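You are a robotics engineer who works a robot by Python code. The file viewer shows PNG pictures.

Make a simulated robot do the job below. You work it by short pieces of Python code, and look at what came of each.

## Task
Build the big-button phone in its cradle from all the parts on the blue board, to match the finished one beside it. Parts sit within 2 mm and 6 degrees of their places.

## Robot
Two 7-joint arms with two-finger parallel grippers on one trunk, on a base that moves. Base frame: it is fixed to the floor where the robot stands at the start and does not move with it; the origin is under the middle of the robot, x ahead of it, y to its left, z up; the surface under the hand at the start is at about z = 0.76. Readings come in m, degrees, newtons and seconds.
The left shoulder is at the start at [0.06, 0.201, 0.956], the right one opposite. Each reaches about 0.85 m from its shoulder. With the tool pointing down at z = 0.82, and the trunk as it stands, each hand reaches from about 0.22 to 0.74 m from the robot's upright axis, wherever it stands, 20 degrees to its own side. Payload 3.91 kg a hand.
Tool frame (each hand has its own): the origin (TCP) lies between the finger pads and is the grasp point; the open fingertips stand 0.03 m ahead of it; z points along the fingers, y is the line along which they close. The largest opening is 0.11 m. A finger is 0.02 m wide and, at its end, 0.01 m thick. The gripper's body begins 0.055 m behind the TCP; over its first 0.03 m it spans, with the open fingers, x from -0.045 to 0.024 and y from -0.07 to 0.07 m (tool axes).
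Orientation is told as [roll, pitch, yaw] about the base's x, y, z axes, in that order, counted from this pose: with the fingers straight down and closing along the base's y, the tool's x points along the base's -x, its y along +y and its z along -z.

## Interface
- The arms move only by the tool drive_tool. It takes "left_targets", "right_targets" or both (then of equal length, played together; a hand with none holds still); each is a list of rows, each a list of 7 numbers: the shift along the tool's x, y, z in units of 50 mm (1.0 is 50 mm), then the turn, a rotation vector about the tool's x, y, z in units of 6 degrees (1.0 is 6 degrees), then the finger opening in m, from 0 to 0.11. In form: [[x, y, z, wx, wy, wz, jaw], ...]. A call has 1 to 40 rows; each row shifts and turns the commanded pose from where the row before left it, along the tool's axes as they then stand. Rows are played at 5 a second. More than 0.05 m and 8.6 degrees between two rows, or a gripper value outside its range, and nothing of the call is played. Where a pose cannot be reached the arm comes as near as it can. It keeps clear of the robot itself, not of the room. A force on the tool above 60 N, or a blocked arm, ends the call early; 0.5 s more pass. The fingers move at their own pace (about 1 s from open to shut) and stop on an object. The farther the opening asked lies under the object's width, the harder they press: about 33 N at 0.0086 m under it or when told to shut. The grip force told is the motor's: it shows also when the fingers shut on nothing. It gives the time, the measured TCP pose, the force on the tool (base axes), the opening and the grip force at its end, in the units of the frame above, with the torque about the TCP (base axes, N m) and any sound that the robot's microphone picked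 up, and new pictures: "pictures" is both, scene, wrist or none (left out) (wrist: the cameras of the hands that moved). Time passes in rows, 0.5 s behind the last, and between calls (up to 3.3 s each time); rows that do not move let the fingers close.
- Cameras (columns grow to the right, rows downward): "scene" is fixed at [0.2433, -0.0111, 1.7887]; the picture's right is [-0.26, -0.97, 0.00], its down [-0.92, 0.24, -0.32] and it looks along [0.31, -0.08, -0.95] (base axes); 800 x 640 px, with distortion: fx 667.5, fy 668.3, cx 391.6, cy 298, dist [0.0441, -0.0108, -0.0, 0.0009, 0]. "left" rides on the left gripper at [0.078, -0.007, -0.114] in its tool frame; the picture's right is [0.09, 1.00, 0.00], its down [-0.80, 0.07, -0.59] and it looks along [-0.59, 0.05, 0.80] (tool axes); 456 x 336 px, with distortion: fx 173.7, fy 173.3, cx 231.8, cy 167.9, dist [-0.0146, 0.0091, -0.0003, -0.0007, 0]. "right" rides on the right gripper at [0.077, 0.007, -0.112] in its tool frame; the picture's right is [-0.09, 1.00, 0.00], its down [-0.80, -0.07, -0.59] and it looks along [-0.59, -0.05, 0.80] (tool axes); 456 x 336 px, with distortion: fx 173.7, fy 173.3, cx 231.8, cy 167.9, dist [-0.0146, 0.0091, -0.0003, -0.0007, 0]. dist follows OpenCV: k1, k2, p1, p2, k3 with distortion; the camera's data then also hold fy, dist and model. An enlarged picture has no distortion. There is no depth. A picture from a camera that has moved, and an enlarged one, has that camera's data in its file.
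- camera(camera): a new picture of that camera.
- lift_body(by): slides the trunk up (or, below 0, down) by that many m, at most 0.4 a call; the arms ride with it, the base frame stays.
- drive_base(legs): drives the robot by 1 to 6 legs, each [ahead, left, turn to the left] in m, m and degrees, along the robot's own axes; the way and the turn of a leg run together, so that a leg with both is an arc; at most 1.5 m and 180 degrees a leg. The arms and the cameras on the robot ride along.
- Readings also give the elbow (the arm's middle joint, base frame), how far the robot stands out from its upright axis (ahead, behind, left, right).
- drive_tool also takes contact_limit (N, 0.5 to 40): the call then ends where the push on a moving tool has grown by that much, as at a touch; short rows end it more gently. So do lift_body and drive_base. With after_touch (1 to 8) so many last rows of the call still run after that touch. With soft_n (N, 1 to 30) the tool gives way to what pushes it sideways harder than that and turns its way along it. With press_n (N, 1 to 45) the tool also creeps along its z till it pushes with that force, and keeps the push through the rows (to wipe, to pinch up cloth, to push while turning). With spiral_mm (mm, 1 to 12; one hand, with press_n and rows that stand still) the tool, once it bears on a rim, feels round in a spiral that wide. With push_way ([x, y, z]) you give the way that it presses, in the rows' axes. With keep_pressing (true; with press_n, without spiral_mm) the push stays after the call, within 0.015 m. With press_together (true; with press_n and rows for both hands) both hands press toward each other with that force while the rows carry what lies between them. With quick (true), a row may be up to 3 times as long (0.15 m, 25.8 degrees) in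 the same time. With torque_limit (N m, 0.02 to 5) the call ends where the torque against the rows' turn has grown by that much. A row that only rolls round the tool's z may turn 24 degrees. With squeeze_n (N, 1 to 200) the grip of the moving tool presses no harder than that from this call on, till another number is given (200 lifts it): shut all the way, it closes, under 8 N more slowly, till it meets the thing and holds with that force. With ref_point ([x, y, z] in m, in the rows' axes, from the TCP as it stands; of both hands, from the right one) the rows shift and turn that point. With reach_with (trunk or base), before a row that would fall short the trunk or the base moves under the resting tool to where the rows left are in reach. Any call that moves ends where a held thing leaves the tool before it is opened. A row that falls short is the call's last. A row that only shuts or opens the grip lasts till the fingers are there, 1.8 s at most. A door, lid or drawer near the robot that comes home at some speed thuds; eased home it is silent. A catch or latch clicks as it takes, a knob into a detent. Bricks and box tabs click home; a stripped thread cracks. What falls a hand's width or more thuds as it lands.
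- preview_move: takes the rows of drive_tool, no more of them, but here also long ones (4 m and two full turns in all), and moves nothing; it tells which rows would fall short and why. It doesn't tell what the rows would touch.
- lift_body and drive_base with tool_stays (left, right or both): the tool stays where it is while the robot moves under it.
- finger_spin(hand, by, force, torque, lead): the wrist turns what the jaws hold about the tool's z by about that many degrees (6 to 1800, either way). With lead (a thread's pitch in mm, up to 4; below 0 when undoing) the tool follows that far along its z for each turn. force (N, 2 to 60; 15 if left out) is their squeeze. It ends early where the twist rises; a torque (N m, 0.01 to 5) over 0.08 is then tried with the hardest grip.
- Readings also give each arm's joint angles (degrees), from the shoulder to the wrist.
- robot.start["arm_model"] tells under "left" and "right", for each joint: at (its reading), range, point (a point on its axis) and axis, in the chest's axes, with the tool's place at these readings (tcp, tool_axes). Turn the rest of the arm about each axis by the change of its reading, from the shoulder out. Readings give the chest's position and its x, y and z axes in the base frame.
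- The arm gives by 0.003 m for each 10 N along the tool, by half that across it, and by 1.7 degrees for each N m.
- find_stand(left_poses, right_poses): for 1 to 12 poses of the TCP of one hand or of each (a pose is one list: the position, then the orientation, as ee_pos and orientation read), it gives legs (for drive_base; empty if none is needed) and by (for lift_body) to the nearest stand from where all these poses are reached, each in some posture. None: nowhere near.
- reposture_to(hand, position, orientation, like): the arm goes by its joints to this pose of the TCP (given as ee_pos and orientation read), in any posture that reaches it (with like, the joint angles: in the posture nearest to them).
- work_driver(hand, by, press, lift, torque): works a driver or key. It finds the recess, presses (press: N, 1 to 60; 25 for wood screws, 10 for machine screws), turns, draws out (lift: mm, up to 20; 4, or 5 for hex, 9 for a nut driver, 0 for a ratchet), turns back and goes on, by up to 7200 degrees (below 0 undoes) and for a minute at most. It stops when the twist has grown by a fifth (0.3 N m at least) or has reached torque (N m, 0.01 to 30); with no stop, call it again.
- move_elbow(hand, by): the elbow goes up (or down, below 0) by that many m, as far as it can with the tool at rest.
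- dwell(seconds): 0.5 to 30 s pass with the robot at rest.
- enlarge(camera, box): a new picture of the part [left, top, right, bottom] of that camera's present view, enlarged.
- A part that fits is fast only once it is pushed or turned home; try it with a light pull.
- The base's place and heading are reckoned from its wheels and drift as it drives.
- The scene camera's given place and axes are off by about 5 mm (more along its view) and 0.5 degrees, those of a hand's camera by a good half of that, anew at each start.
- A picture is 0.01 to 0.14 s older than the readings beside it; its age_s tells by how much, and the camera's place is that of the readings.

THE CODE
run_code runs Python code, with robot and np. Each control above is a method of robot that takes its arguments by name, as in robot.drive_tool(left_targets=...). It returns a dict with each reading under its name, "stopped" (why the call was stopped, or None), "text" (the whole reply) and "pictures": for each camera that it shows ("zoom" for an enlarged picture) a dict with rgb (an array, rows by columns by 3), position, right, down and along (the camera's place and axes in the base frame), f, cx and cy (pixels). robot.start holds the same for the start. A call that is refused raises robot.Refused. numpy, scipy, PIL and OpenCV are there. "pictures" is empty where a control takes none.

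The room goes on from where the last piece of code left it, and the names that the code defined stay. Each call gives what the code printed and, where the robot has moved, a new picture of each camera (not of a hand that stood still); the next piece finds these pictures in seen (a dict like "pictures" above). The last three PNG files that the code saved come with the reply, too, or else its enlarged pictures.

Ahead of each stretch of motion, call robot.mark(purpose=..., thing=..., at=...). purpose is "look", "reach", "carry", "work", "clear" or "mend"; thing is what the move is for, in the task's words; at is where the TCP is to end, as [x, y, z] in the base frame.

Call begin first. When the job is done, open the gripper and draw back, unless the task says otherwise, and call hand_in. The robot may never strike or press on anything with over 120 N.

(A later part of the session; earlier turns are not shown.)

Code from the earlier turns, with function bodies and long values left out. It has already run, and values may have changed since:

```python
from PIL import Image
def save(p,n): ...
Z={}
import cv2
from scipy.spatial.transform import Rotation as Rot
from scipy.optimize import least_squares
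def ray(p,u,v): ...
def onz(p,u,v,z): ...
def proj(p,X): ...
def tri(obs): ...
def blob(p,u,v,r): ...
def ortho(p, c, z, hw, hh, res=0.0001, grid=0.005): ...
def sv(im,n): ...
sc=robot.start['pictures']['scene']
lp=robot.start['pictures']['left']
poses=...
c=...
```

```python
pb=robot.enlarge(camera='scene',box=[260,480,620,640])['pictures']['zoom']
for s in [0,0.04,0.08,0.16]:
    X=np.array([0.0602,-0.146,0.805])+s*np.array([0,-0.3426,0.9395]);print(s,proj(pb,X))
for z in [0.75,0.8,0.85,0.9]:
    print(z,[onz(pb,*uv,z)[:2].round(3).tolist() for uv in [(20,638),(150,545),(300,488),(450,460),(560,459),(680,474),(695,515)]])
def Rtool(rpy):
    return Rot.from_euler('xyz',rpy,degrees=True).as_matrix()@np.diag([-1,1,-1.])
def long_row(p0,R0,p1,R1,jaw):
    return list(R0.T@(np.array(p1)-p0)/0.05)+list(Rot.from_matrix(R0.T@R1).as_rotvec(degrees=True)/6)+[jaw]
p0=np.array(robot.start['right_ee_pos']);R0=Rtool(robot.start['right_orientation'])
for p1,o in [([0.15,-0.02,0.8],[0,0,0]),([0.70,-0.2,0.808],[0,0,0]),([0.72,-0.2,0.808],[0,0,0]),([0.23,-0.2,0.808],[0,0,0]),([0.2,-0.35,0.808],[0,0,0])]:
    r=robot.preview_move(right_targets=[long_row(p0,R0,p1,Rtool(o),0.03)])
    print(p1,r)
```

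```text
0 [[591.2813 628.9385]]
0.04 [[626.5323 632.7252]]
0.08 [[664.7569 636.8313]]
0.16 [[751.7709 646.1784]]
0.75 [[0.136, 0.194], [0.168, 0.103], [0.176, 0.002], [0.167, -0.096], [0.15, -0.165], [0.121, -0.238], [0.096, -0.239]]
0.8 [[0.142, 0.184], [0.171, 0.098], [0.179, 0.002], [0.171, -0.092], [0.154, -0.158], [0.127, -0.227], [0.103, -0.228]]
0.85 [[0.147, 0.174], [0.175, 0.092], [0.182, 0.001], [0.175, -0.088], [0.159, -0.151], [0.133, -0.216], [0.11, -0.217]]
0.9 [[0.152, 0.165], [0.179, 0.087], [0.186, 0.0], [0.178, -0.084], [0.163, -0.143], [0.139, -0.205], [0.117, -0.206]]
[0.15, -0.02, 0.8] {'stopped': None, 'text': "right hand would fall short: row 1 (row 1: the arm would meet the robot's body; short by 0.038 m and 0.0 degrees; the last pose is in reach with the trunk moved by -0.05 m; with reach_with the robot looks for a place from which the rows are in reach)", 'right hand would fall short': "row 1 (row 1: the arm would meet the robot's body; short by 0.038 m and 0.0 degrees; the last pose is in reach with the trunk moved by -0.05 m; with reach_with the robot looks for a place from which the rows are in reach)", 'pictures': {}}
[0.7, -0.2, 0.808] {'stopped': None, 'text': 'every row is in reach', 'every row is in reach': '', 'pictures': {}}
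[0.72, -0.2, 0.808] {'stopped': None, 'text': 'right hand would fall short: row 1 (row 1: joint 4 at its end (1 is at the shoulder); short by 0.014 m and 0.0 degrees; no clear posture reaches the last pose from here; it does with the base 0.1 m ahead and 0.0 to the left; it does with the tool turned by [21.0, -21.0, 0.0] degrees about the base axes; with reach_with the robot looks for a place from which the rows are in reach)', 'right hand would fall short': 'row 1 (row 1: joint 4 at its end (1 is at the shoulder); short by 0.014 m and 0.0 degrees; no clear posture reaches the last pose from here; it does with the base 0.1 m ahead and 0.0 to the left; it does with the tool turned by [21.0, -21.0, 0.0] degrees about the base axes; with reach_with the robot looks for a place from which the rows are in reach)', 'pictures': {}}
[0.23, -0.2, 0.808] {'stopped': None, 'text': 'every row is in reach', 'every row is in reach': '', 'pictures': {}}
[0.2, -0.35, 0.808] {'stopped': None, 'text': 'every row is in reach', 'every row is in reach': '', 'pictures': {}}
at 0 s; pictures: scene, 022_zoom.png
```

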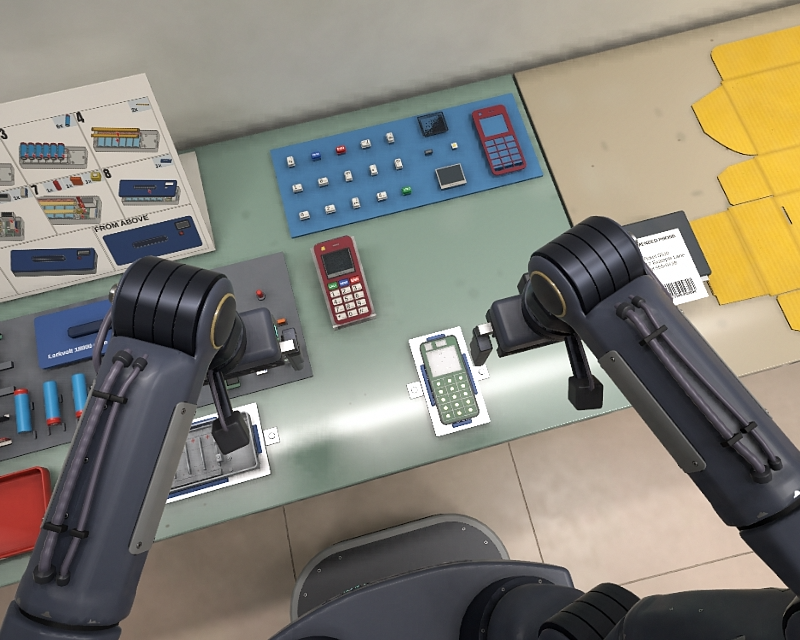

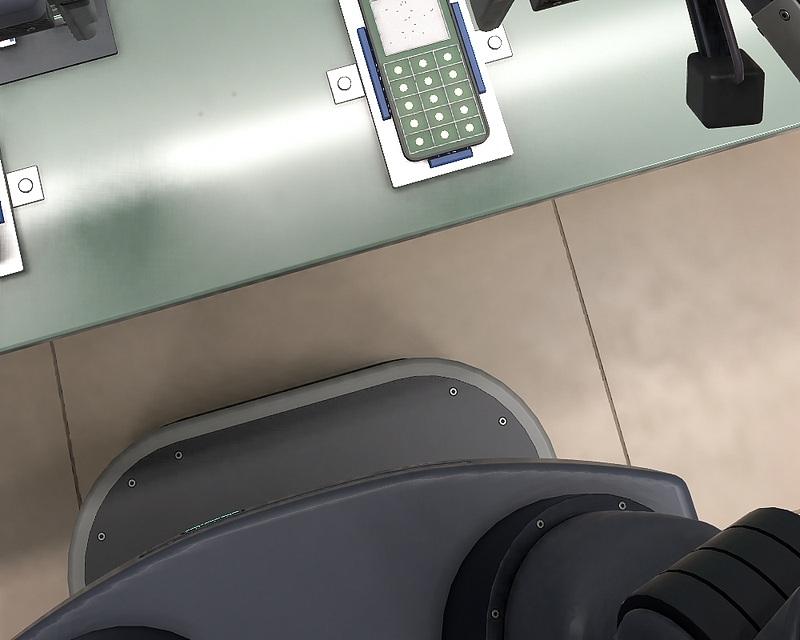

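```python
def prev(ps,hand='right',st=None):
    st=st or robot.start
    p=np.array(st[hand+'_ee_pos']);R=Rtool(st[hand+'_orientation']);rows=[]
    for q,o in ps:
        R1=Rtool(o) if np.ndim(o)==1 else o
        rows.append(long_row(p,R,q,R1,0.0));p=np.array(q,float);R=R1
    return robot.preview_move(**{hand+'_targets':rows})['text']
for z in [0.85,0.8,0.75,0.7,0.65,0.6,0.55,0.5]:
    o=[90,0,45]
    print(z,Rtool(o)[:,2].round(2),prev([([0.35,-0.25,z],[90,0,0]),([0.3,-0.15,z],o),([0.1,-0.0,z],o)])[:260])
```

```text
0.85 [-0.71  0.71 -0.  ] right hand would fall short: row 3 (row 3: the arm would meet the robot's body; short by 0.14 m and 0.0 degrees; the last pose is in reach with the trunk moved by -0.1 m; with reach_with the robot looks for a place from which the rows are in reach)
0.8 [-0.71  0.71 -0.  ] right hand would fall short: row 3 (row 3: the arm would meet the robot's body; short by 0.142 m and 0.0 degrees; the last pose is in reach with the trunk moved by -0.15 m; with reach_with the robot looks for a place from which the rows are in reach)
0.75 [-0.71  0.71 -0.  ] right hand would fall short: row 3 (row 3: the arm would meet the robot's body; short by 0.088 m and 0.0 degrees; the last pose is in reach with the trunk moved by 0.15 m; with reach_with the robot looks for a place from which the rows are in reach)
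0.7 [-0.71  0.71 -0.  ] right hand would fall short: row 3 (row 3: the arm would meet the robot's body; short by 0.142 m and 0.0 degrees; the last pose is in reach with the trunk moved by 0.1 m; with reach_with the robot looks for a place from which the rows are in reach)
0.65 [-0.71  0.71 -0.  ] right hand would fall short: row 3 (row 3: the arm would meet the robot's body; short by 0.14 m and 0.0 degrees; the last pose is in reach with the trunk moved by 0.05 m; with reach_with the robot looks for a place from which the rows are in reach)
0.6 [-0.71  0.71 -0.  ] every row is in reach
0.55 [-0.71  0.71 -0.  ] every row is in reach
0.5 [-0.71  0.71 -0.  ] every row is in reach
at 0 s; pictures: scene
```

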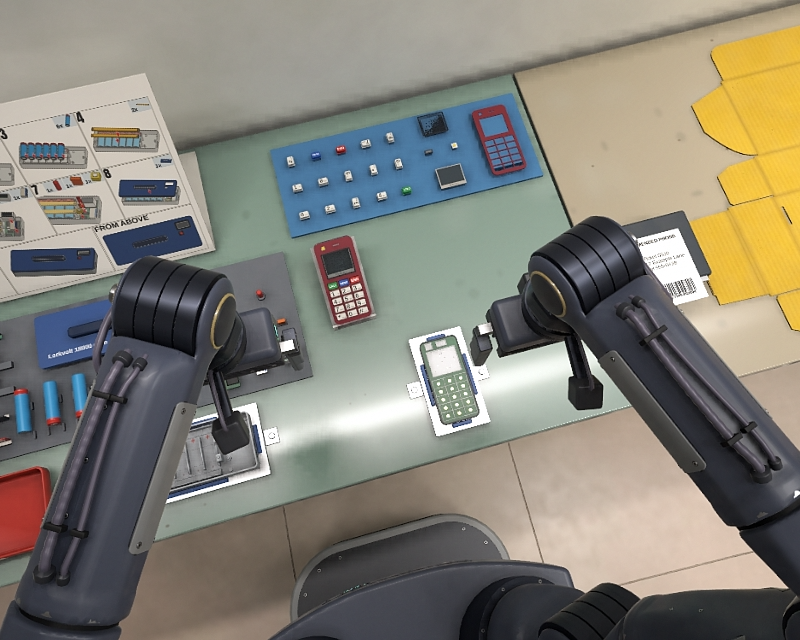

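```python
o=[90,0,45]
for z in [0.61,0.62,0.63,0.64]:
    print(z,prev([([0.35,-0.25,z],[90,0,0]),([0.3,-0.15,z],o),([0.1,-0.0,z],o)])[:150])
for z in [0.6,0.55,0.5,0.45]:
    print(z,prev([([0.35,-0.25,z],[90,0,0]),([0.3,-0.15,z],o),([0.15,-0.0,z],o),([-0.05,-0.0,z],o)])[:150])
for z in [0.6,0.55]:
  for x in [0.1,0.05,0.0,-0.05]:
    print('side',z,x,prev([([0.3,-0.4,z],[90,0,0]),([x,-0.35,z],[90,0,0]),([x,-0.05,z],[90,0,0])])[:150])
```

```text
0.61 every row is in reach
0.62 every row is in reach
0.63 every row is in reach
0.64 right hand would fall short: row 3 (row 3: the arm would meet the robot's body; short by 0.138 m and 0.0 degrees; the last pose is in reach with the t
0.6 every row is in reach
0.55 right hand would fall short: row 4 (row 4: joint 2 at its end (1 is at the shoulder); short by 0.008 m and 0.0 degrees; the last pose is in reach with
0.5 right hand would fall short: row 4 (row 4: joint 2 at its end (1 is at the shoulder); short by 0.101 m and 1.0 degrees; the last pose is in reach with
0.45 right hand would fall short: row 2, 3, 4 (row 2: joint 2 at its end (1 is at the shoulder); short by 0.057 m and 23.0 degrees; the last pose is in rea
side 0.6 0.1 every row is in reach
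side 0.6 0.05 every row is in reach
side 0.6 0.0 every row is in reach
side 0.6 -0.05 every row is in reach
side 0.55 0.1 every row is in reach
side 0.55 0.05 every row is in reach
side 0.55 0.0 every row is in reach
side 0.55 -0.05 every row is in reach
at 0 s; pictures: scene
```

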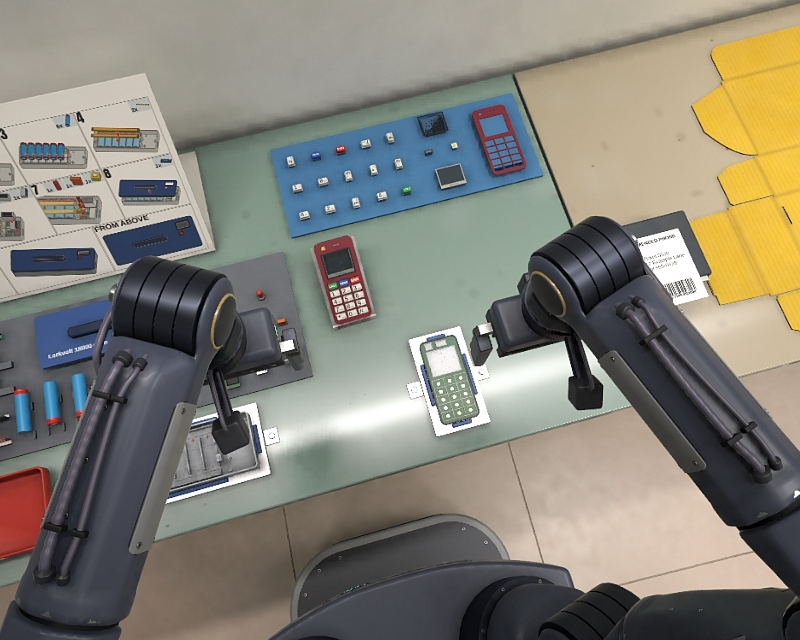

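```python
AM=robot.start['arm_model']['right']
def fk(q,AM=AM):
    R=np.eye(3);t=np.zeros(3);pts=[]
    for i in range(7):
        a=np.array(AM['axis'][i]);a=a/np.linalg.norm(a);p=np.array(AM['point'][i])
        pts.append(R@p+t)
        Ri=Rot.from_rotvec(a*np.radians(q[i]-AM['at'][i])).as_matrix()
        t=R@(p-Ri@p)+t;R=R@Ri
    return R@np.array(AM['tcp'])+t,R@np.array(AM['tool_axes']).T,pts
def ik(p,R,q0,w3=0.002):
    def f(q):
        P,Q,_=fk(q)
        return np.r_[(P-p)*100,Rot.from_matrix(Q@R.T).as_rotvec()*10,q[2]*w3,(q-q0)*1e-4]
    s=least_squares(f,q0);return s.x,np.linalg.norm(s.fun[:3])*10
def Rz(a): return Rot.from_euler('z',a,degrees=True).as_matrix()
T={'cr_near':(0.372,-0.134,0.805),'cr_nearR':(0.372,-0.169,0.805),'cr_led':(0.482,-0.134,0.805),'k6':(0.747,0.006,0.808),'k#':(0.853,0.006,0.808),'k9':(0.853,-0.171,0.808),'lens':(0.862,-0.25,0.805),'cover':(0.803,-0.352,0.803),'led':(0.811,-0.275,0.805)}
def tostand(P,st):
    return Rz(-st[2])@(np.array(P)-np.array([st[0],st[1],st[3]]))
for st in [(0.235,0.247,20,0.15),(0.26,0.26,15,0.15),(0.30,0.28,0,0.15),(0.22,0.23,30,0.15)]:
    print(st,'shoulder',np.array([st[0],st[1],0])+Rz(st[2])@np.array([0.06,-0.2,0]))
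    for n,P in T.items():
        p=tostand(P,st)
        az=np.degrees(np.arctan2(p[1]+0.2,p[0]-0.06))
        q,e=ik(p-np.array([0.0014,0.0003,0.9559]),Rz(-st[2])@Rtool([0,0,0]),np.array([-az,40,0,90,0,50,az+st[2]]))
        print('  ',n,q.round(0),round(e,1))
print(onz(lp,455,115,0.76),onz(lp,400,185,0.76))
```

```text
(0.235, 0.247, 20, 0.15) shoulder [0.3598 0.0796 0.    ]
   cr_near [106.  32.   0. 138. -28. -11. -57.] 0.0
   cr_nearR [107.  31.   1. 132. -65.  -6. -21.] 0.0
   cr_led [  80.   31.   -1.  132.   43.   -4. -104.] 0.0
   k6 [ 33.  44.  -0. 103. -39.  27.  21.] 0.0
   k# [ 30.  54.  -0.  78. -27.  41.   9.] 0.0
   k9 [ 47.  56.  -0.  61. -18.  50. -18.] 0.0
   lens [ 53.  63.  -0.  42. -14.  60. -28.] 0.0
   cover [ 64.  66.  -0.  32. -10.  65. -41.] 0.0
   led [ 58.  57.  -0.  53. -13.  53. -32.] 0.0
(0.26, 0.26, 15, 0.15) shoulder [0.3697 0.0823 0.    ]
   cr_near [104.  32.   0. 138. -26. -10. -62.] 0.0
   cr_nearR [104.  31.   1. 131. -66.  -5. -22.] 0.0
   cr_led [  78.   31.   -1.  133.   47.   -5. -111.] 0.0
   k6 [ 29.  45.  -0. 105. -42.  26.  23.] 0.0
   k# [ 26.  54.  -0.  80. -28.  40.  10.] 0.0
   k9 [ 43.  56.  -0.  63. -19.  48. -17.] 0.0
   lens [ 49.  63.  -0.  45. -15.  58. -28.] 0.0
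   cover [ 60.  65.  -0.  35. -11.  63. -42.] 0.0
   led [ 54.  57.  -0.  56. -15.  52. -32.] 0.0
(0.3, 0.28, 0, 0.15) shoulder [0.36 0.08 0.  ]
   cr_near [ 87.  31.  -0. 138.   6.  -9. -94.] 0.0
   cr_nearR [  87.   30.   -1.  132.   14.   -2. -102.] 0.0
   cr_led [  63.   33.    0.  132. -108.   10.   44.] 0.0
   k6 [ 14.  50.  -0. 103. -44.  28.  25.] 0.0
   k# [ 11.  60.  -0.  78. -30.  42.  11.] 0.0
   k9 [ 28.  61.  -0.  61. -23.  51. -15.] 0.0
   lens [ 34.  68.  -0.  41. -19.  60. -26.] 0.0
   cover [ 45.  70.  -0.  31. -16.  65. -40.] 0.0
   led [ 39.  62.  -0.  53. -19.  54. -29.] 0.0
(0.22, 0.23, 30, 0.15) shoulder [0.372  0.0868 0.    ]
   cr_near [118.  33.   0. 137. -48. -12. -39.] 0.0
   cr_nearR [ 118.   33.   -0.  131.   98.    9. -184.] 0.0
   cr_led [ 94.  30.   1. 132. -15.  -3. -49.] 0.0
   k6 [ 44.  40.  -0. 105. -36.  25.  18.] 0.0
   k# [ 41.  50.  -0.  81. -24.  39.   7.] 0.0
   k9 [ 58.  52.  -0.  63. -14.  48. -20.] 0.0
   lens [ 64.  60.  -0.  45. -10.  58. -30.] 0.0
   cover [ 75.  64.  -0.  34.  -6.  63. -44.] 0.0
   led [ 69.  54.  -0.  55.  -9.  52. -35.] 0.0
[0.4646 0.7026 0.76  ] [0.7141 0.7272 0.76  ]
at 0 s; pictures: none, as the robot has not moved
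```

```python
o=[90,0,45]
for x in [-0.07,-0.1,-0.13]:
    print(x,prev([([0.35,-0.25,0.6],[90,0,0]),([0.3,-0.15,0.6],o),([0.15,-0.0,0.6],o),([x,-0.0,0.6],o)])[:150])
for x in [-0.08,-0.12,-0.16]:
    print('side',x,prev([([0.3,-0.4,0.6],[90,0,0]),([x,-0.35,0.6],[90,0,0]),([x,-0.05,0.6],[90,0,0])])[:150])
def pst(seq,st):
    return prev([(tostand(P,st),[0,0,y-st[2]]) for P,y in seq])
up=lambda P,h:(P[0],P[1],P[2]+h)
for st in [(0.305,0.29,0,0.15),(0.255,0.262,15,0.15)]:
    print(st)
    print(pst([(up(T['k6'],.1),0),(T['k6'],0),(up(T['k6'],.1),0),(up(T['cr_near'],.05),0),(T['cr_near'],0),(up(T['k#'],.1),90),(T['k#'],90),(up(T['cr_nearR'],.05),0),(T['cr_nearR'],0),(T['cover'],0),(T['cr_led'],0)],st))
    print(pst([(up(T['k9'],.1),0),(T['k9'],0),((0.6,-0.15,0.86),-90),(T['cr_near'],-180),((0.6,-0.15,0.86),-90),(T['lens'],0),(T['cr_led'],90),(T['cr_led'],0),(T['cr_near'],-90)],st))
    print(pst([((0.853,-0.126,0.85),-90),((0.853,-0.126,0.808),-180),((0.6,-0.15,0.86),-90),(T['cr_near'],0),((0.6,-0.15,0.86),-90),((0.747,-0.17,0.808),-180)],st))
```

```text
-0.07 every row is in reach
-0.1 right hand would fall short: row 4 (row 4: the arm would meet the robot's body; short by 0.023 m and 0.0 degrees; no clear posture reaches the last po
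-0.13 right hand would fall short: row 4 (row 4: the arm would meet the robot's body; short by 0.054 m and 0.0 degrees; no clear posture reaches the last po
side -0.08 every row is in reach
side -0.12 right hand would fall short: row 3 (row 3: the arm would meet the robot's body; short by 0.065 m and 0.0 degrees; no clear posture reaches the last po
side -0.16 right hand would fall short: row 3 (row 3: the arm would meet the robot's body; short by 0.065 m and 0.0 degrees; no clear posture reaches the last po
(0.305, 0.29, 0, 0.15)
every row is in reach
every row is in reach
every row is in reach
(0.255, 0.262, 15, 0.15)
every row is in reach
every row is in reach
every row is in reach
at 0 s; pictures: scene
```

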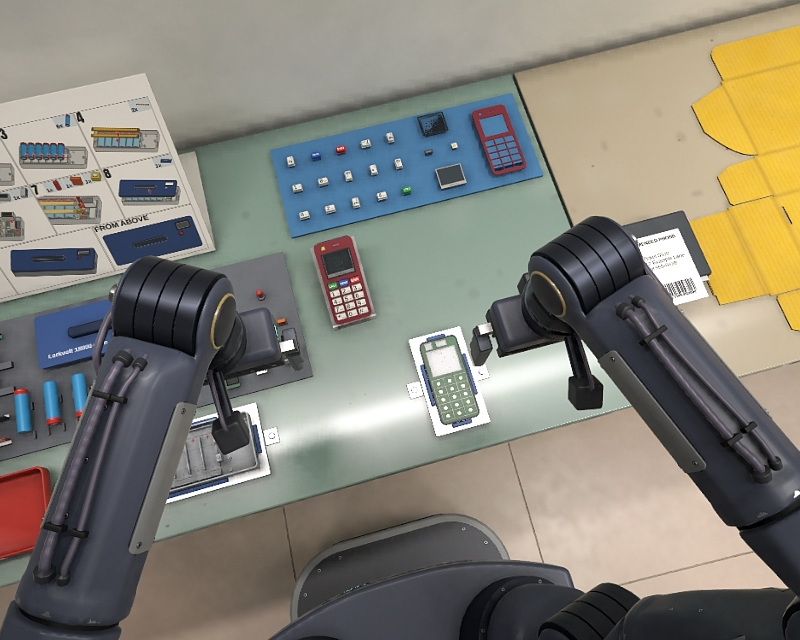

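```python
REF={}
for n,b in dict(cradle=[390,320,510,440],kA=[275,140,380,230],kB=[335,120,440,210],P=[405,95,545,205],fin=[290,225,400,335],pb=[0,240,330,560]).items():
    REF[n]=robot.enlarge(camera='scene',box=b)['pictures']['zoom']
def show(r):
    print({k:r[k] for k in r if k in('stopped','clock','right_ee_pos','right_orientation','right_contact_force','right_torque','right_width','right_grip_force','right_joint angles') or 'sound' in k or 'heard' in k})
robot.mark(purpose='reach',thing='the display on the blue board',at=[0.755,-0.25,0.805])
r=robot.lift_body(by=0.15)
print(r['text'])
if not r['stopped']:
    r=robot.drive_base(legs=[[0.305,0.29,0]])
    print(r['text'])
ST=r
```

```text
clock: 2.4
left_ee_pos: [0.4337, 0.1048, 1.2498]
left_orientation: [0.2, 0.1, 0.0]
left_contact_force: [1.1, -0.4, -0.5]
left_torque: [0.02, 0.0, -0.01]
left_width: 0.11
left_grip_force: 0.2
left_joint angles: [-28.4, 20.0, 1.7, 73.9, -18.0, 96.2, 29.7]
left_elbow: [0.1644, 0.2589, 1.4229]
right_ee_pos: [0.3919, -0.2111, 1.2198]
right_orientation: [0.0, 0.2, 0.1]
right_contact_force: [0.1, -0.6, -0.2]
right_torque: [0.01, 0.0, -0.01]
right_width: 0.1101
right_grip_force: 0.1
right_joint angles: [-11.1, 6.1, 6.6, 89.7, -19.7, 90.6, 18.6]
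right_elbow: [0.0946, -0.3108, 1.4196]
trunk travel left (down, up): [-0.55, 0.04]
robot x, y, heading: [0.0003, 0.0035, 0.1]
stands out: [0.485, 0.287, 0.334, 0.382]
chest position: [0.0009, -0.0006, 1.1044]
chest axes: [[1.0, 0.0, -0.0015], [0.0, 1.0, 0.0003], [0.0015, -0.0003, 1.0]]
clock: 4.8
left_ee_pos: [0.7368, 0.3935, 1.2496]
left_orientation: [0.0, 0.1, 0.0]
left_contact_force: [-0.3, 0.9, 0.6]
left_torque: [-0.05, 0.03, 0.0]
left_width: 0.11
left_grip_force: 0.1
left_joint angles: [-28.5, 19.8, 1.7, 74.0, -18.0, 96.2, 29.8]
left_elbow: [0.4633, 0.5434, 1.4214]
right_ee_pos: [0.6959, 0.0763, 1.2206]
right_orientation: [-0.1, 0.2, 0.1]
right_contact_force: [0.2, 0.1, -0.3]
right_torque: [-0.03, 0.03, -0.02]
right_width: 0.1101
right_grip_force: 0.1
right_joint angles: [-11.2, 5.9, 6.6, 89.7, -19.7, 90.8, 18.7]
right_elbow: [0.3995, -0.0252, 1.4232]
trunk travel left (down, up): [-0.549, 0.041]
robot x, y, heading: [0.3011, 0.2887, -0.1]
stands out: [0.486, 0.287, 0.337, 0.38]
chest position: [0.3063, 0.2873, 1.1048]
chest axes: [[1.0, 0.0001, -0.0034], [-0.0001, 1.0, -0.0014], [0.0034, 0.0014, 1.0]]
at 5 s; pictures: scene, right, left, 071_zoom.png, 072_zoom.png, 073_zoom.png
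```

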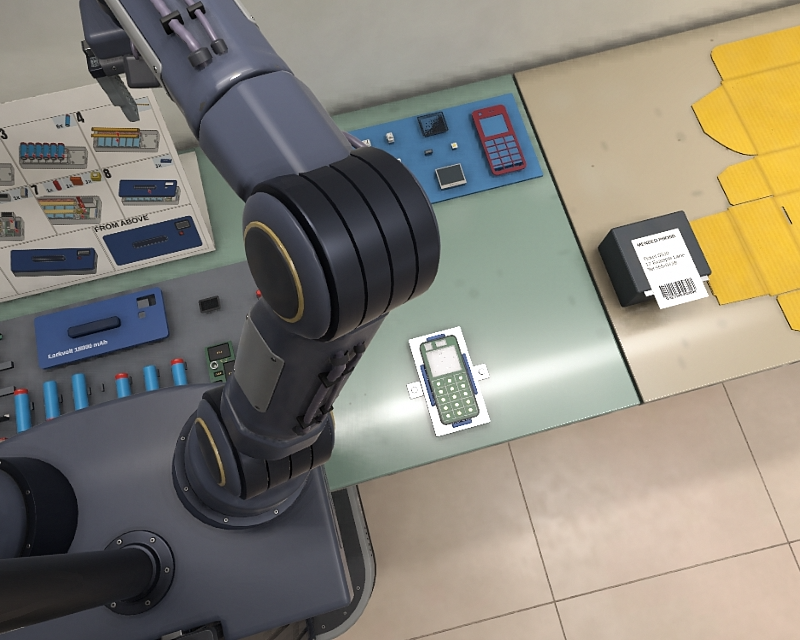

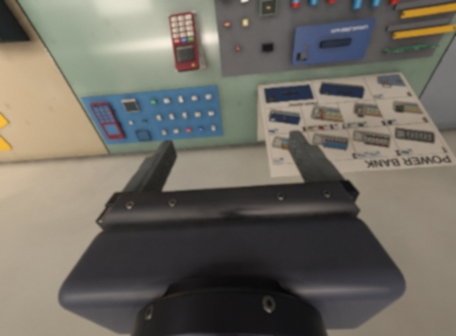

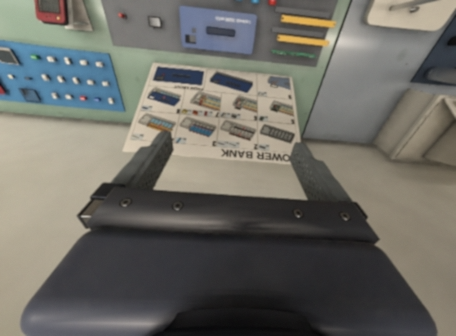

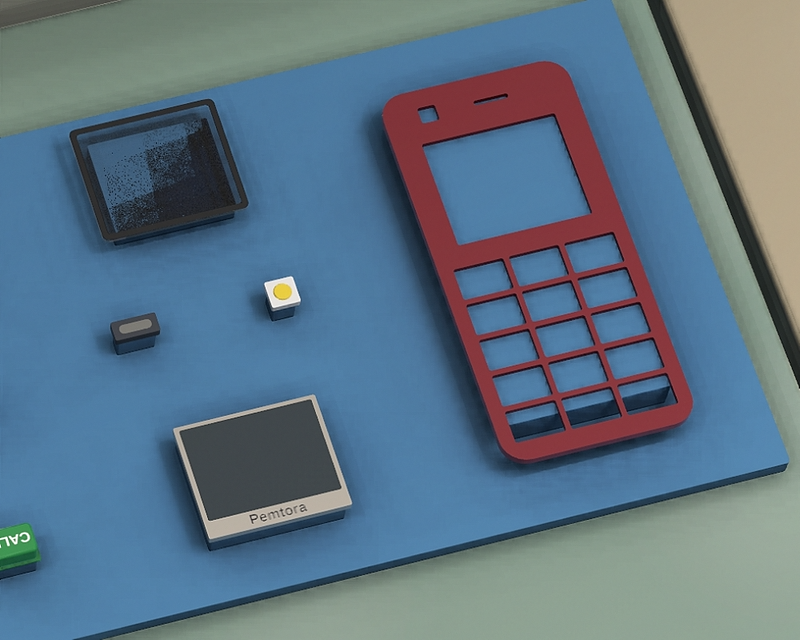

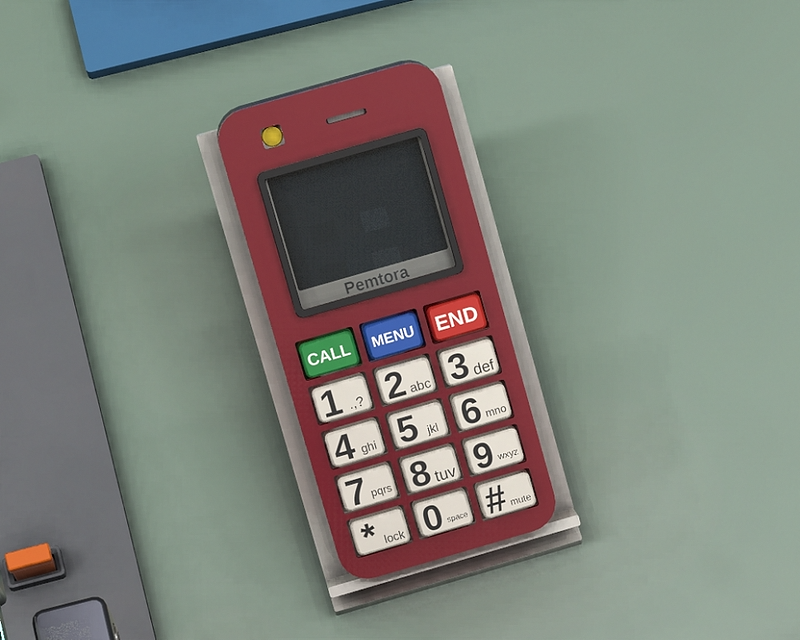

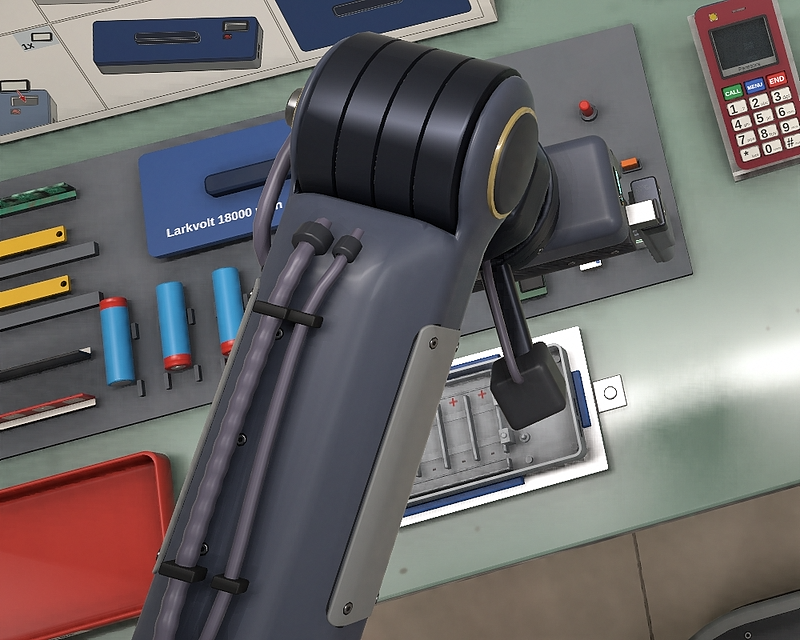

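```python
from scipy.spatial.transform import Slerp
import time
CMD={'p':np.array(ST['right_ee_pos']),'R':Rtool([0,0.1,0.05]),'jaw':0.11}
LOG=[]
def rows_from(Ps,Rs,Js):
    p,R=CMD['p'],CMD['R'];rows=[]
    for q,Q,j in zip(Ps,Rs,Js):
        rows.append([float(x) for x in long_row(p,R,q,Q,j)]);p,R=np.array(q),Q
    return rows
def run(Ps,Rs,Js,**kw):
    global ST
    rows=rows_from(Ps,Rs,Js)
    r=robot.drive_tool(right_targets=rows,**kw);ST=r
    if r['stopped']:
        CMD['p']=np.array(r['right_ee_pos']);CMD['R']=Rtool(r['right_orientation'])
    else:
        CMD['p']=np.array(Ps[-1],float);CMD['R']=Rs[-1]
    CMD['jaw']=Js[-1]
    LOG.append((CMD['p'].copy(),CMD['R'].copy(),r))
    print('t',r['clock'],'stop',r['stopped'],'cmd',CMD['p'],'meas-cmd mm',((np.array(r['right_ee_pos'])-CMD['p'])*1000).round(1),'ori',r['right_orientation'],'F',r['right_contact_force'],'w',r['right_width'],r['right_grip_force'],'q',r['right_joint angles'],'trunk',r['chest position'][2])
    extra=[l for l in r['text'].split('\n') if not l.startswith(('clock','left_','right_','trunk','robot x','stands','chest'))]
    if extra: print(extra)
    return r
def ease(n):
    t=np.arange(1,n+1)/n
    return t-np.sin(2*np.pi*t)/(2*np.pi)*0.75
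def line(p,R=None,jaw=None,v=0.04,nmin=2,hold=0,**kw):
    R=CMD['R'] if R is None else R; jaw=CMD['jaw'] if jaw is None else jaw
    p=np.array(p,float);d=np.linalg.norm(p-CMD['p']);rv=Rot.from_matrix(CMD['R'].T@R).as_rotvec()
    n=max(nmin,int(np.ceil(1.75*max(d/v,np.degrees(np.linalg.norm(rv))/8.3))))
    s=np.r_[ease(n),np.ones(hold)]
    return run([CMD['p']+(p-CMD['p'])*k for k in s],[CMD['R']@Rot.from_rotvec(rv*k).as_matrix() for k in s],[jaw]*len(s),**kw)
F6=1042.0
def mosaic(box,cam='right',scale=6):
    # box in px of the plain picture -> one distortion-free picture, f=173.7*scale
    w,h=456/scale,336/scale;f=173.7*scale
    l,t,rr,b=box
    nx=max(1,int(np.ceil((rr-l)/(w-5))));ny=max(1,int(np.ceil((b-t)/(h-5))))
    W=int((rr-l)*scale);H=int((b-t)*scale);cx=(231.8-l)*scale;cy=(167.9-t)*scale
    acc=np.zeros((H,W,3));ws=np.zeros((H,W))
    jj,ii=np.meshgrid(np.arange(W),np.arange(H))
    for a in range(nx):
        for c in range(ny):
            xc=l+(rr-l)*(a+.5)/nx;yc=t+(b-t)*(c+.5)/ny
            xc=min(max(xc,w/2),456-w/2);yc=min(max(yc,h/2),336-h/2)
            x0=int(round(xc-w/2));y0=int(round(yc-h/2))
            p=robot.enlarge(camera=cam,box=[x0,y0,int(x0+w),int(y0+h)])['pictures']['zoom']
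            u=((jj-cx)/f*p['f']+p['cx']).astype(np.float32);v=((ii-cy)/f*p['f']+p['cy']).astype(np.float32)
            hh,ww=p['rgb'].shape[:2]
            wt=np.clip(np.minimum(np.minimum(u-1,ww-2-u),np.minimum(v-1,hh-2-v)),0,12)
            acc+=cv2.remap(p['rgb'].astype(np.float32),u,v,cv2.INTER_CUBIC)*wt[...,None];ws+=wt
    im=np.clip(acc/np.maximum(ws,1e-6)[...,None],0,255).astype(np.uint8)
    return dict(rgb=im,f=f,cx=cx,cy=cy,position=p['position'],right=p['right'],down=p['down'],along=p['along'],tcp=np.array(ST['right_ee_pos']),ori=np.array(ST['right_orientation']),cmdp=CMD['p'].copy(),cmdR=CMD['R'].copy(),width=ST['right_width'])
V={}
t0=time.time()
V['v0']=mosaic([85,80,325,190]);print(time.time()-t0)
sv(V['v0']['rgb'],'a.png')
line([0.745,-0.13,0.96],Rtool([0,0,0]),0.062,hold=1)
V['v1']=mosaic([90,40,350,185])
sv(V['v1']['rgb'],'b.png');print(time.time()-t0)
```

```text
9.590921401977539
t 8.8 stop None cmd [ 0.745 -0.13   0.96 ] meas-cmd mm [-1.4  0.4  0.9] ori [0.1, 0.2, 0.1] F [-1.1, -0.1, -0.3] w 0.0618 0.1 q [19.1, 27.8, -8.4, 94.7, -18.4, 50.2, -15.4] trunk 1.1056
["right joints allow a turn about the tool's z of: [250.0, -180.0]"]
23.339171886444092
at 9 s; pictures: scene, right, left, a.png, b.png
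```

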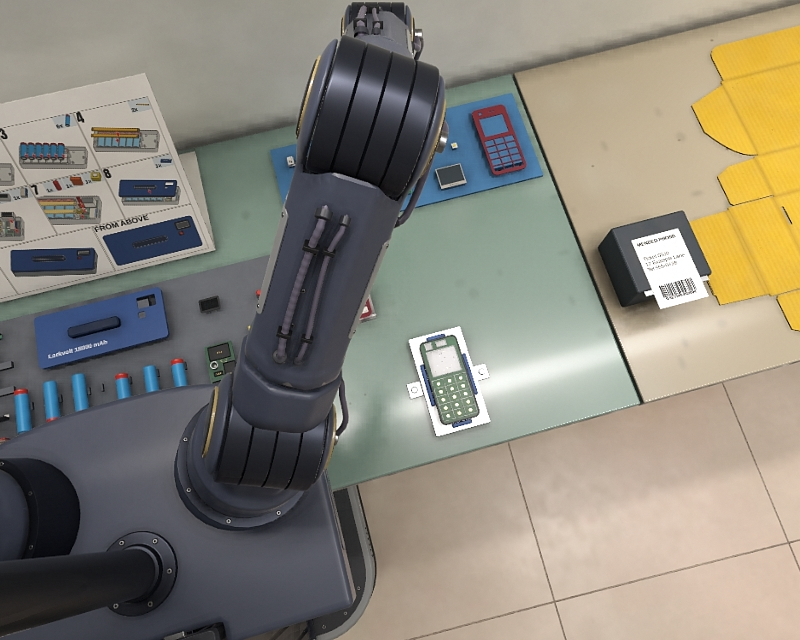

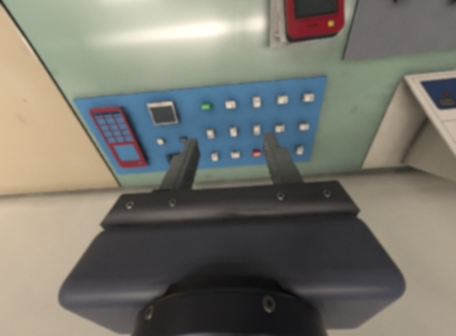

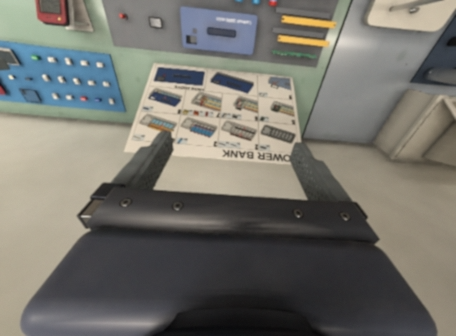

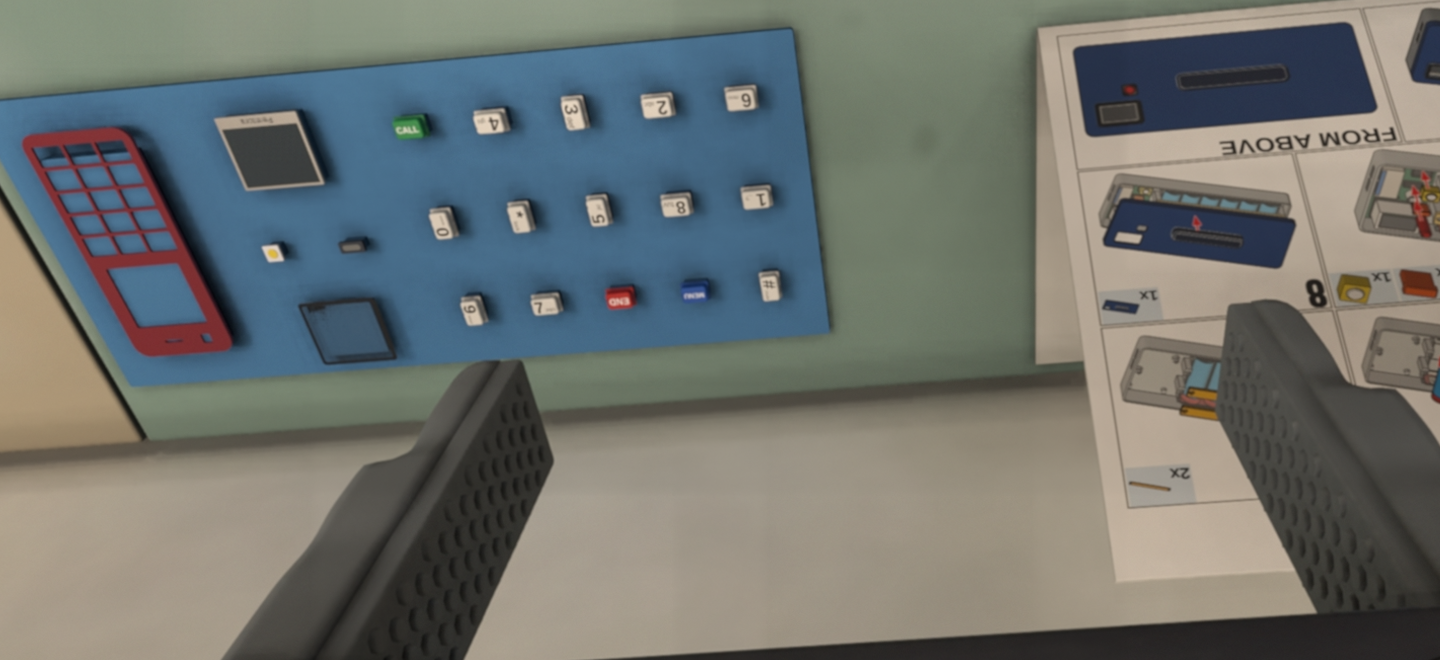

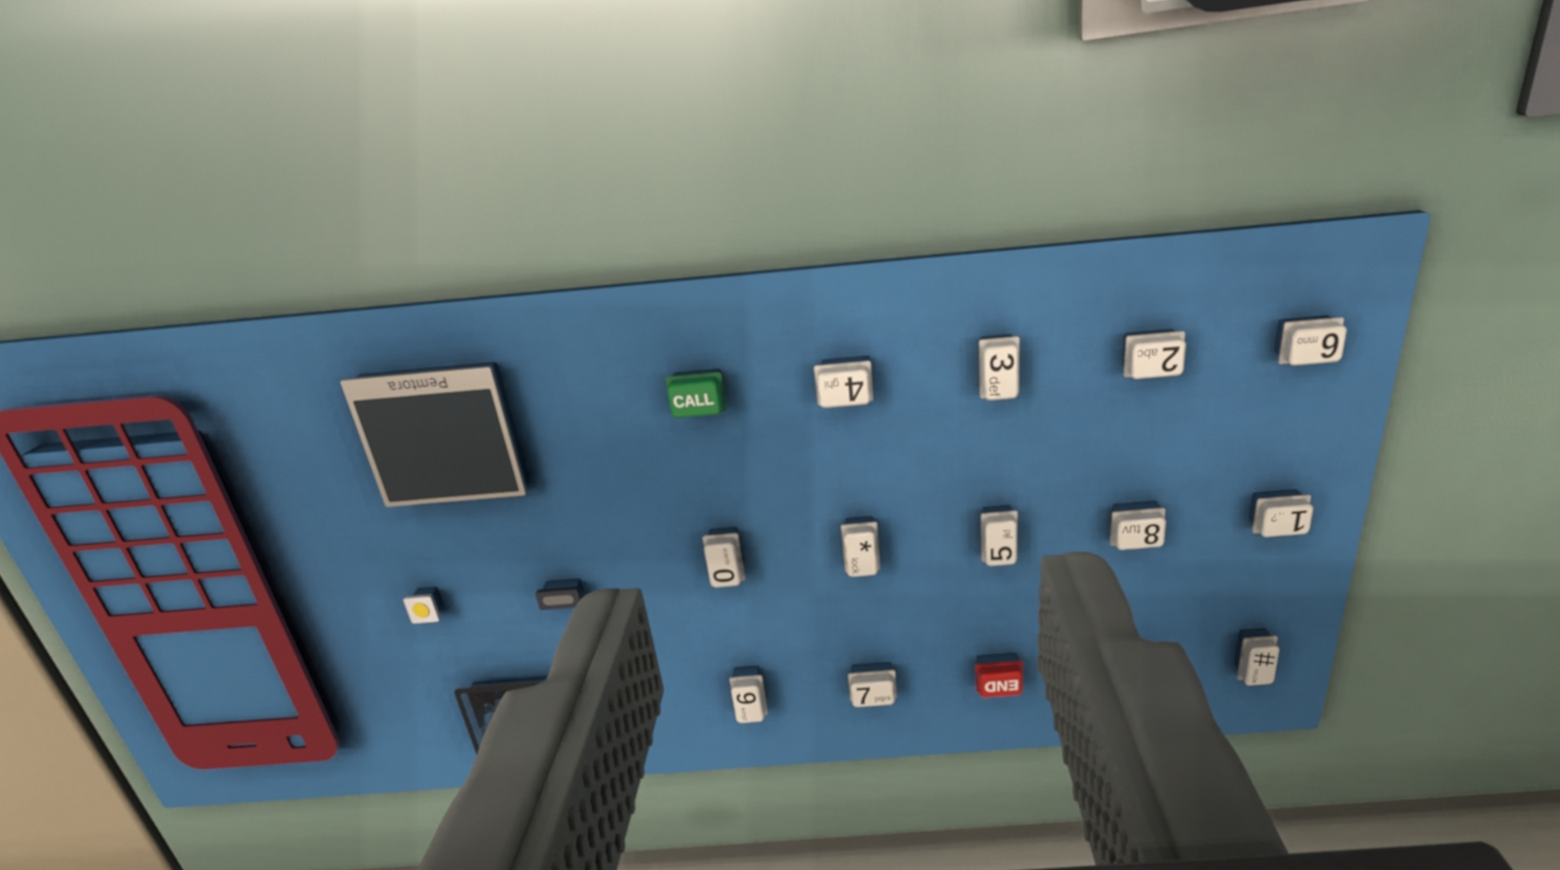

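```python
for n,a,b in [('d1',(215,118),(341,380)),('d2',(299,110),(492,366)),('d3',(325,185),(526,495)),('d4',(246,191),(386,506)),('led',(273,253),(421,609)),('spk',(351,246),(559,599)),('CALL',(407,129),(693,399)),('6',(740,100),(1316,345)),('#',(769,288),(1259,664))]:
    print(n,tri([(V['v0'],*a),(V['v1'],*b)]))
for n,uv in [('d1',(586,436)),('d2',(252,518)),('d3',(168,258)),('d4',(499,178))]:
    print(n,onz(Z['disp'],*uv,0.772))
```

```text
d1 (array([ 0.7342, -0.2683,  0.7852]), [np.float64(3.295589015574855e-05), np.float64(3.295589015575506e-05)])
d2 (array([ 0.7369, -0.2308,  0.7732]), [np.float64(0.0002757732065827523), np.float64(0.00027577320658288566)])
d3 (array([ 0.7739, -0.2306,  0.7769]), [np.float64(0.00048488197735096453), np.float64(0.00048488197735096697)])
d4 (array([ 0.7719, -0.271 ,  0.7817]), [np.float64(0.0006587776006826825), np.float64(0.00065877760068275)])
led (array([ 0.8082, -0.2747,  0.7763]), [np.float64(0.0006723724203350674), np.float64(0.0006723724203350814)])
spk (array([ 0.8076, -0.2291,  0.7781]), [np.float64(0.0003870955674205016), np.float64(0.00038709556742039946)])
CALL (array([ 0.7493, -0.1755,  0.7795]), [np.float64(5.324331669325431e-05), np.float64(5.3243316693479165e-05)])
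6 (array([ 0.7519, -0.0026,  0.7732]), [np.float64(0.0002452429846269847), np.float64(0.00024524298462711656)])
# (array([ 0.8551, -0.0034,  0.7719]), [np.float64(1.1143608040019996e-05), np.float64(1.1143608040072986e-05)])
d1 [ 0.7377 -0.273   0.772 ]
d2 [ 0.7373 -0.2287  0.772 ]
d3 [ 0.7757 -0.2286  0.772 ]
d4 [ 0.776  -0.2729  0.772 ]
at 9 s; pictures: none, as the robot has not moved
```

```python
line([0.755,-0.253,0.838],Rtool([0,0,0]),0.062,hold=1)
V['v2']=mosaic([100,50,370,185])
sv(V['v2']['rgb'],'a.png')
```

```text
t 10.9 stop None cmd [ 0.755 -0.253  0.838] meas-cmd mm [-2.7 -0.7 -0.1] ori [0.2, 0.3, 0.0] F [-0.4, -0.3, -0.2] w 0.0618 0.1 q [37.1, 48.3, -6.5, 74.2, -14.3, 45.5, -31.9] trunk 1.1056
["right joints allow a turn about the tool's z of: [240.0, -160.0]"]
at 11 s; pictures: scene, right, a.png
```

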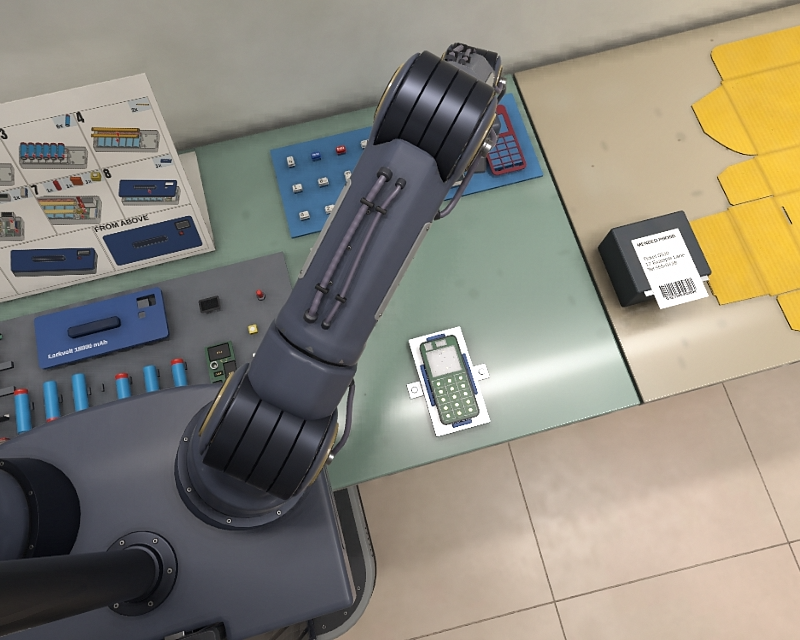

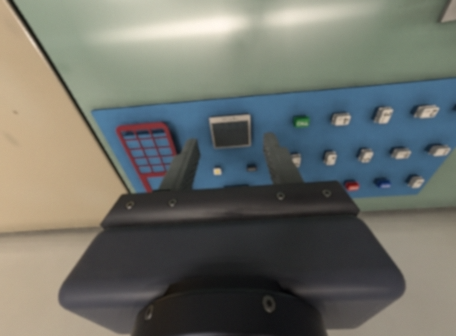

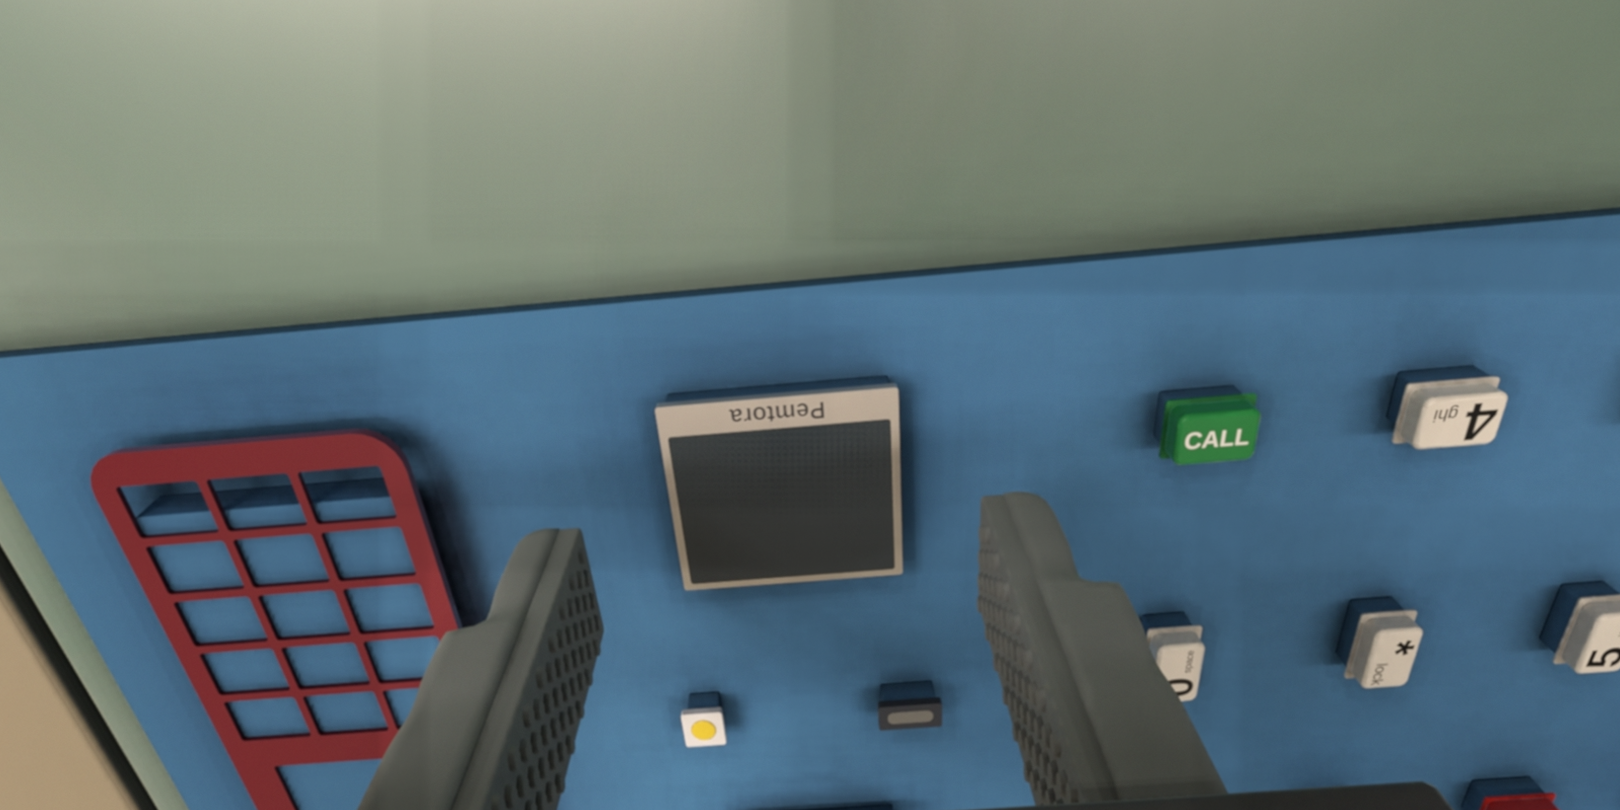

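```python
def crop(p,u,v,r,k=4,gain=1.0,step=10):
    im=p['rgb'];M=np.array([[k,0,-(u-r)*k],[0,k,-(v-r)*k]],float)
    o=cv2.warpAffine(im,M,(2*r*k,2*r*k),flags=cv2.INTER_CUBIC)
    o=np.clip(o.astype(float)*gain,0,255).astype(np.uint8)
    for a in range(int(np.ceil((u-r)/step)*step),u+r,step):
        x=int((a-u+r)*k);cv2.line(o,(x,0),(x,6),(255,255,0),1)
        if a%(2*step)==0: cv2.putText(o,str(a),(x-12,17),0,0.35,(255,255,0),1)
    for a in range(int(np.ceil((v-r)/step)*step),v+r,step):
        y=int((a-v+r)*k);cv2.line(o,(0,y),(6,y),(255,255,0),1)
        if a%(2*step)==0: cv2.putText(o,str(a),(8,y+4),0,0.35,(255,255,0),1)
    return o
sv(np.hstack([crop(V['v2'],570,600,100,4,1.8),crop(V['v2'],1010,570,100,4,1.8)]),'a.png')
sv(np.hstack([crop(V['v0'],510,430,100,4,1.8),crop(V['v0'],1250,380,100,4,1.8)]),'b.png')
def totool(p):
    R=Rtool(p['ori']);return R.T@(p['position']-p['tcp']),R.T@np.array([p['right'],p['down'],p['along']]).T
for k in V: print(k,*totool(V[k]),sep='\n')
```

```text
v0
[ 0.0779  0.0068 -0.1141]
[[-0.0893 -0.8007 -0.5924]
 [ 0.9959 -0.0716 -0.0534]
 [ 0.0002 -0.5949  0.8039]]
v1
[ 0.0792  0.0058 -0.1131]
[[-0.0911 -0.8011 -0.5916]
 [ 0.9958 -0.0731 -0.0544]
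 [ 0.0003 -0.594   0.8044]]
v2
[ 0.0782  0.0059 -0.1132]
[[-0.0893 -0.8002 -0.593 ]
 [ 0.996  -0.0708 -0.0543]
 [ 0.0015 -0.5955  0.8033]]
at 11 s; pictures: a.png, b.png
```

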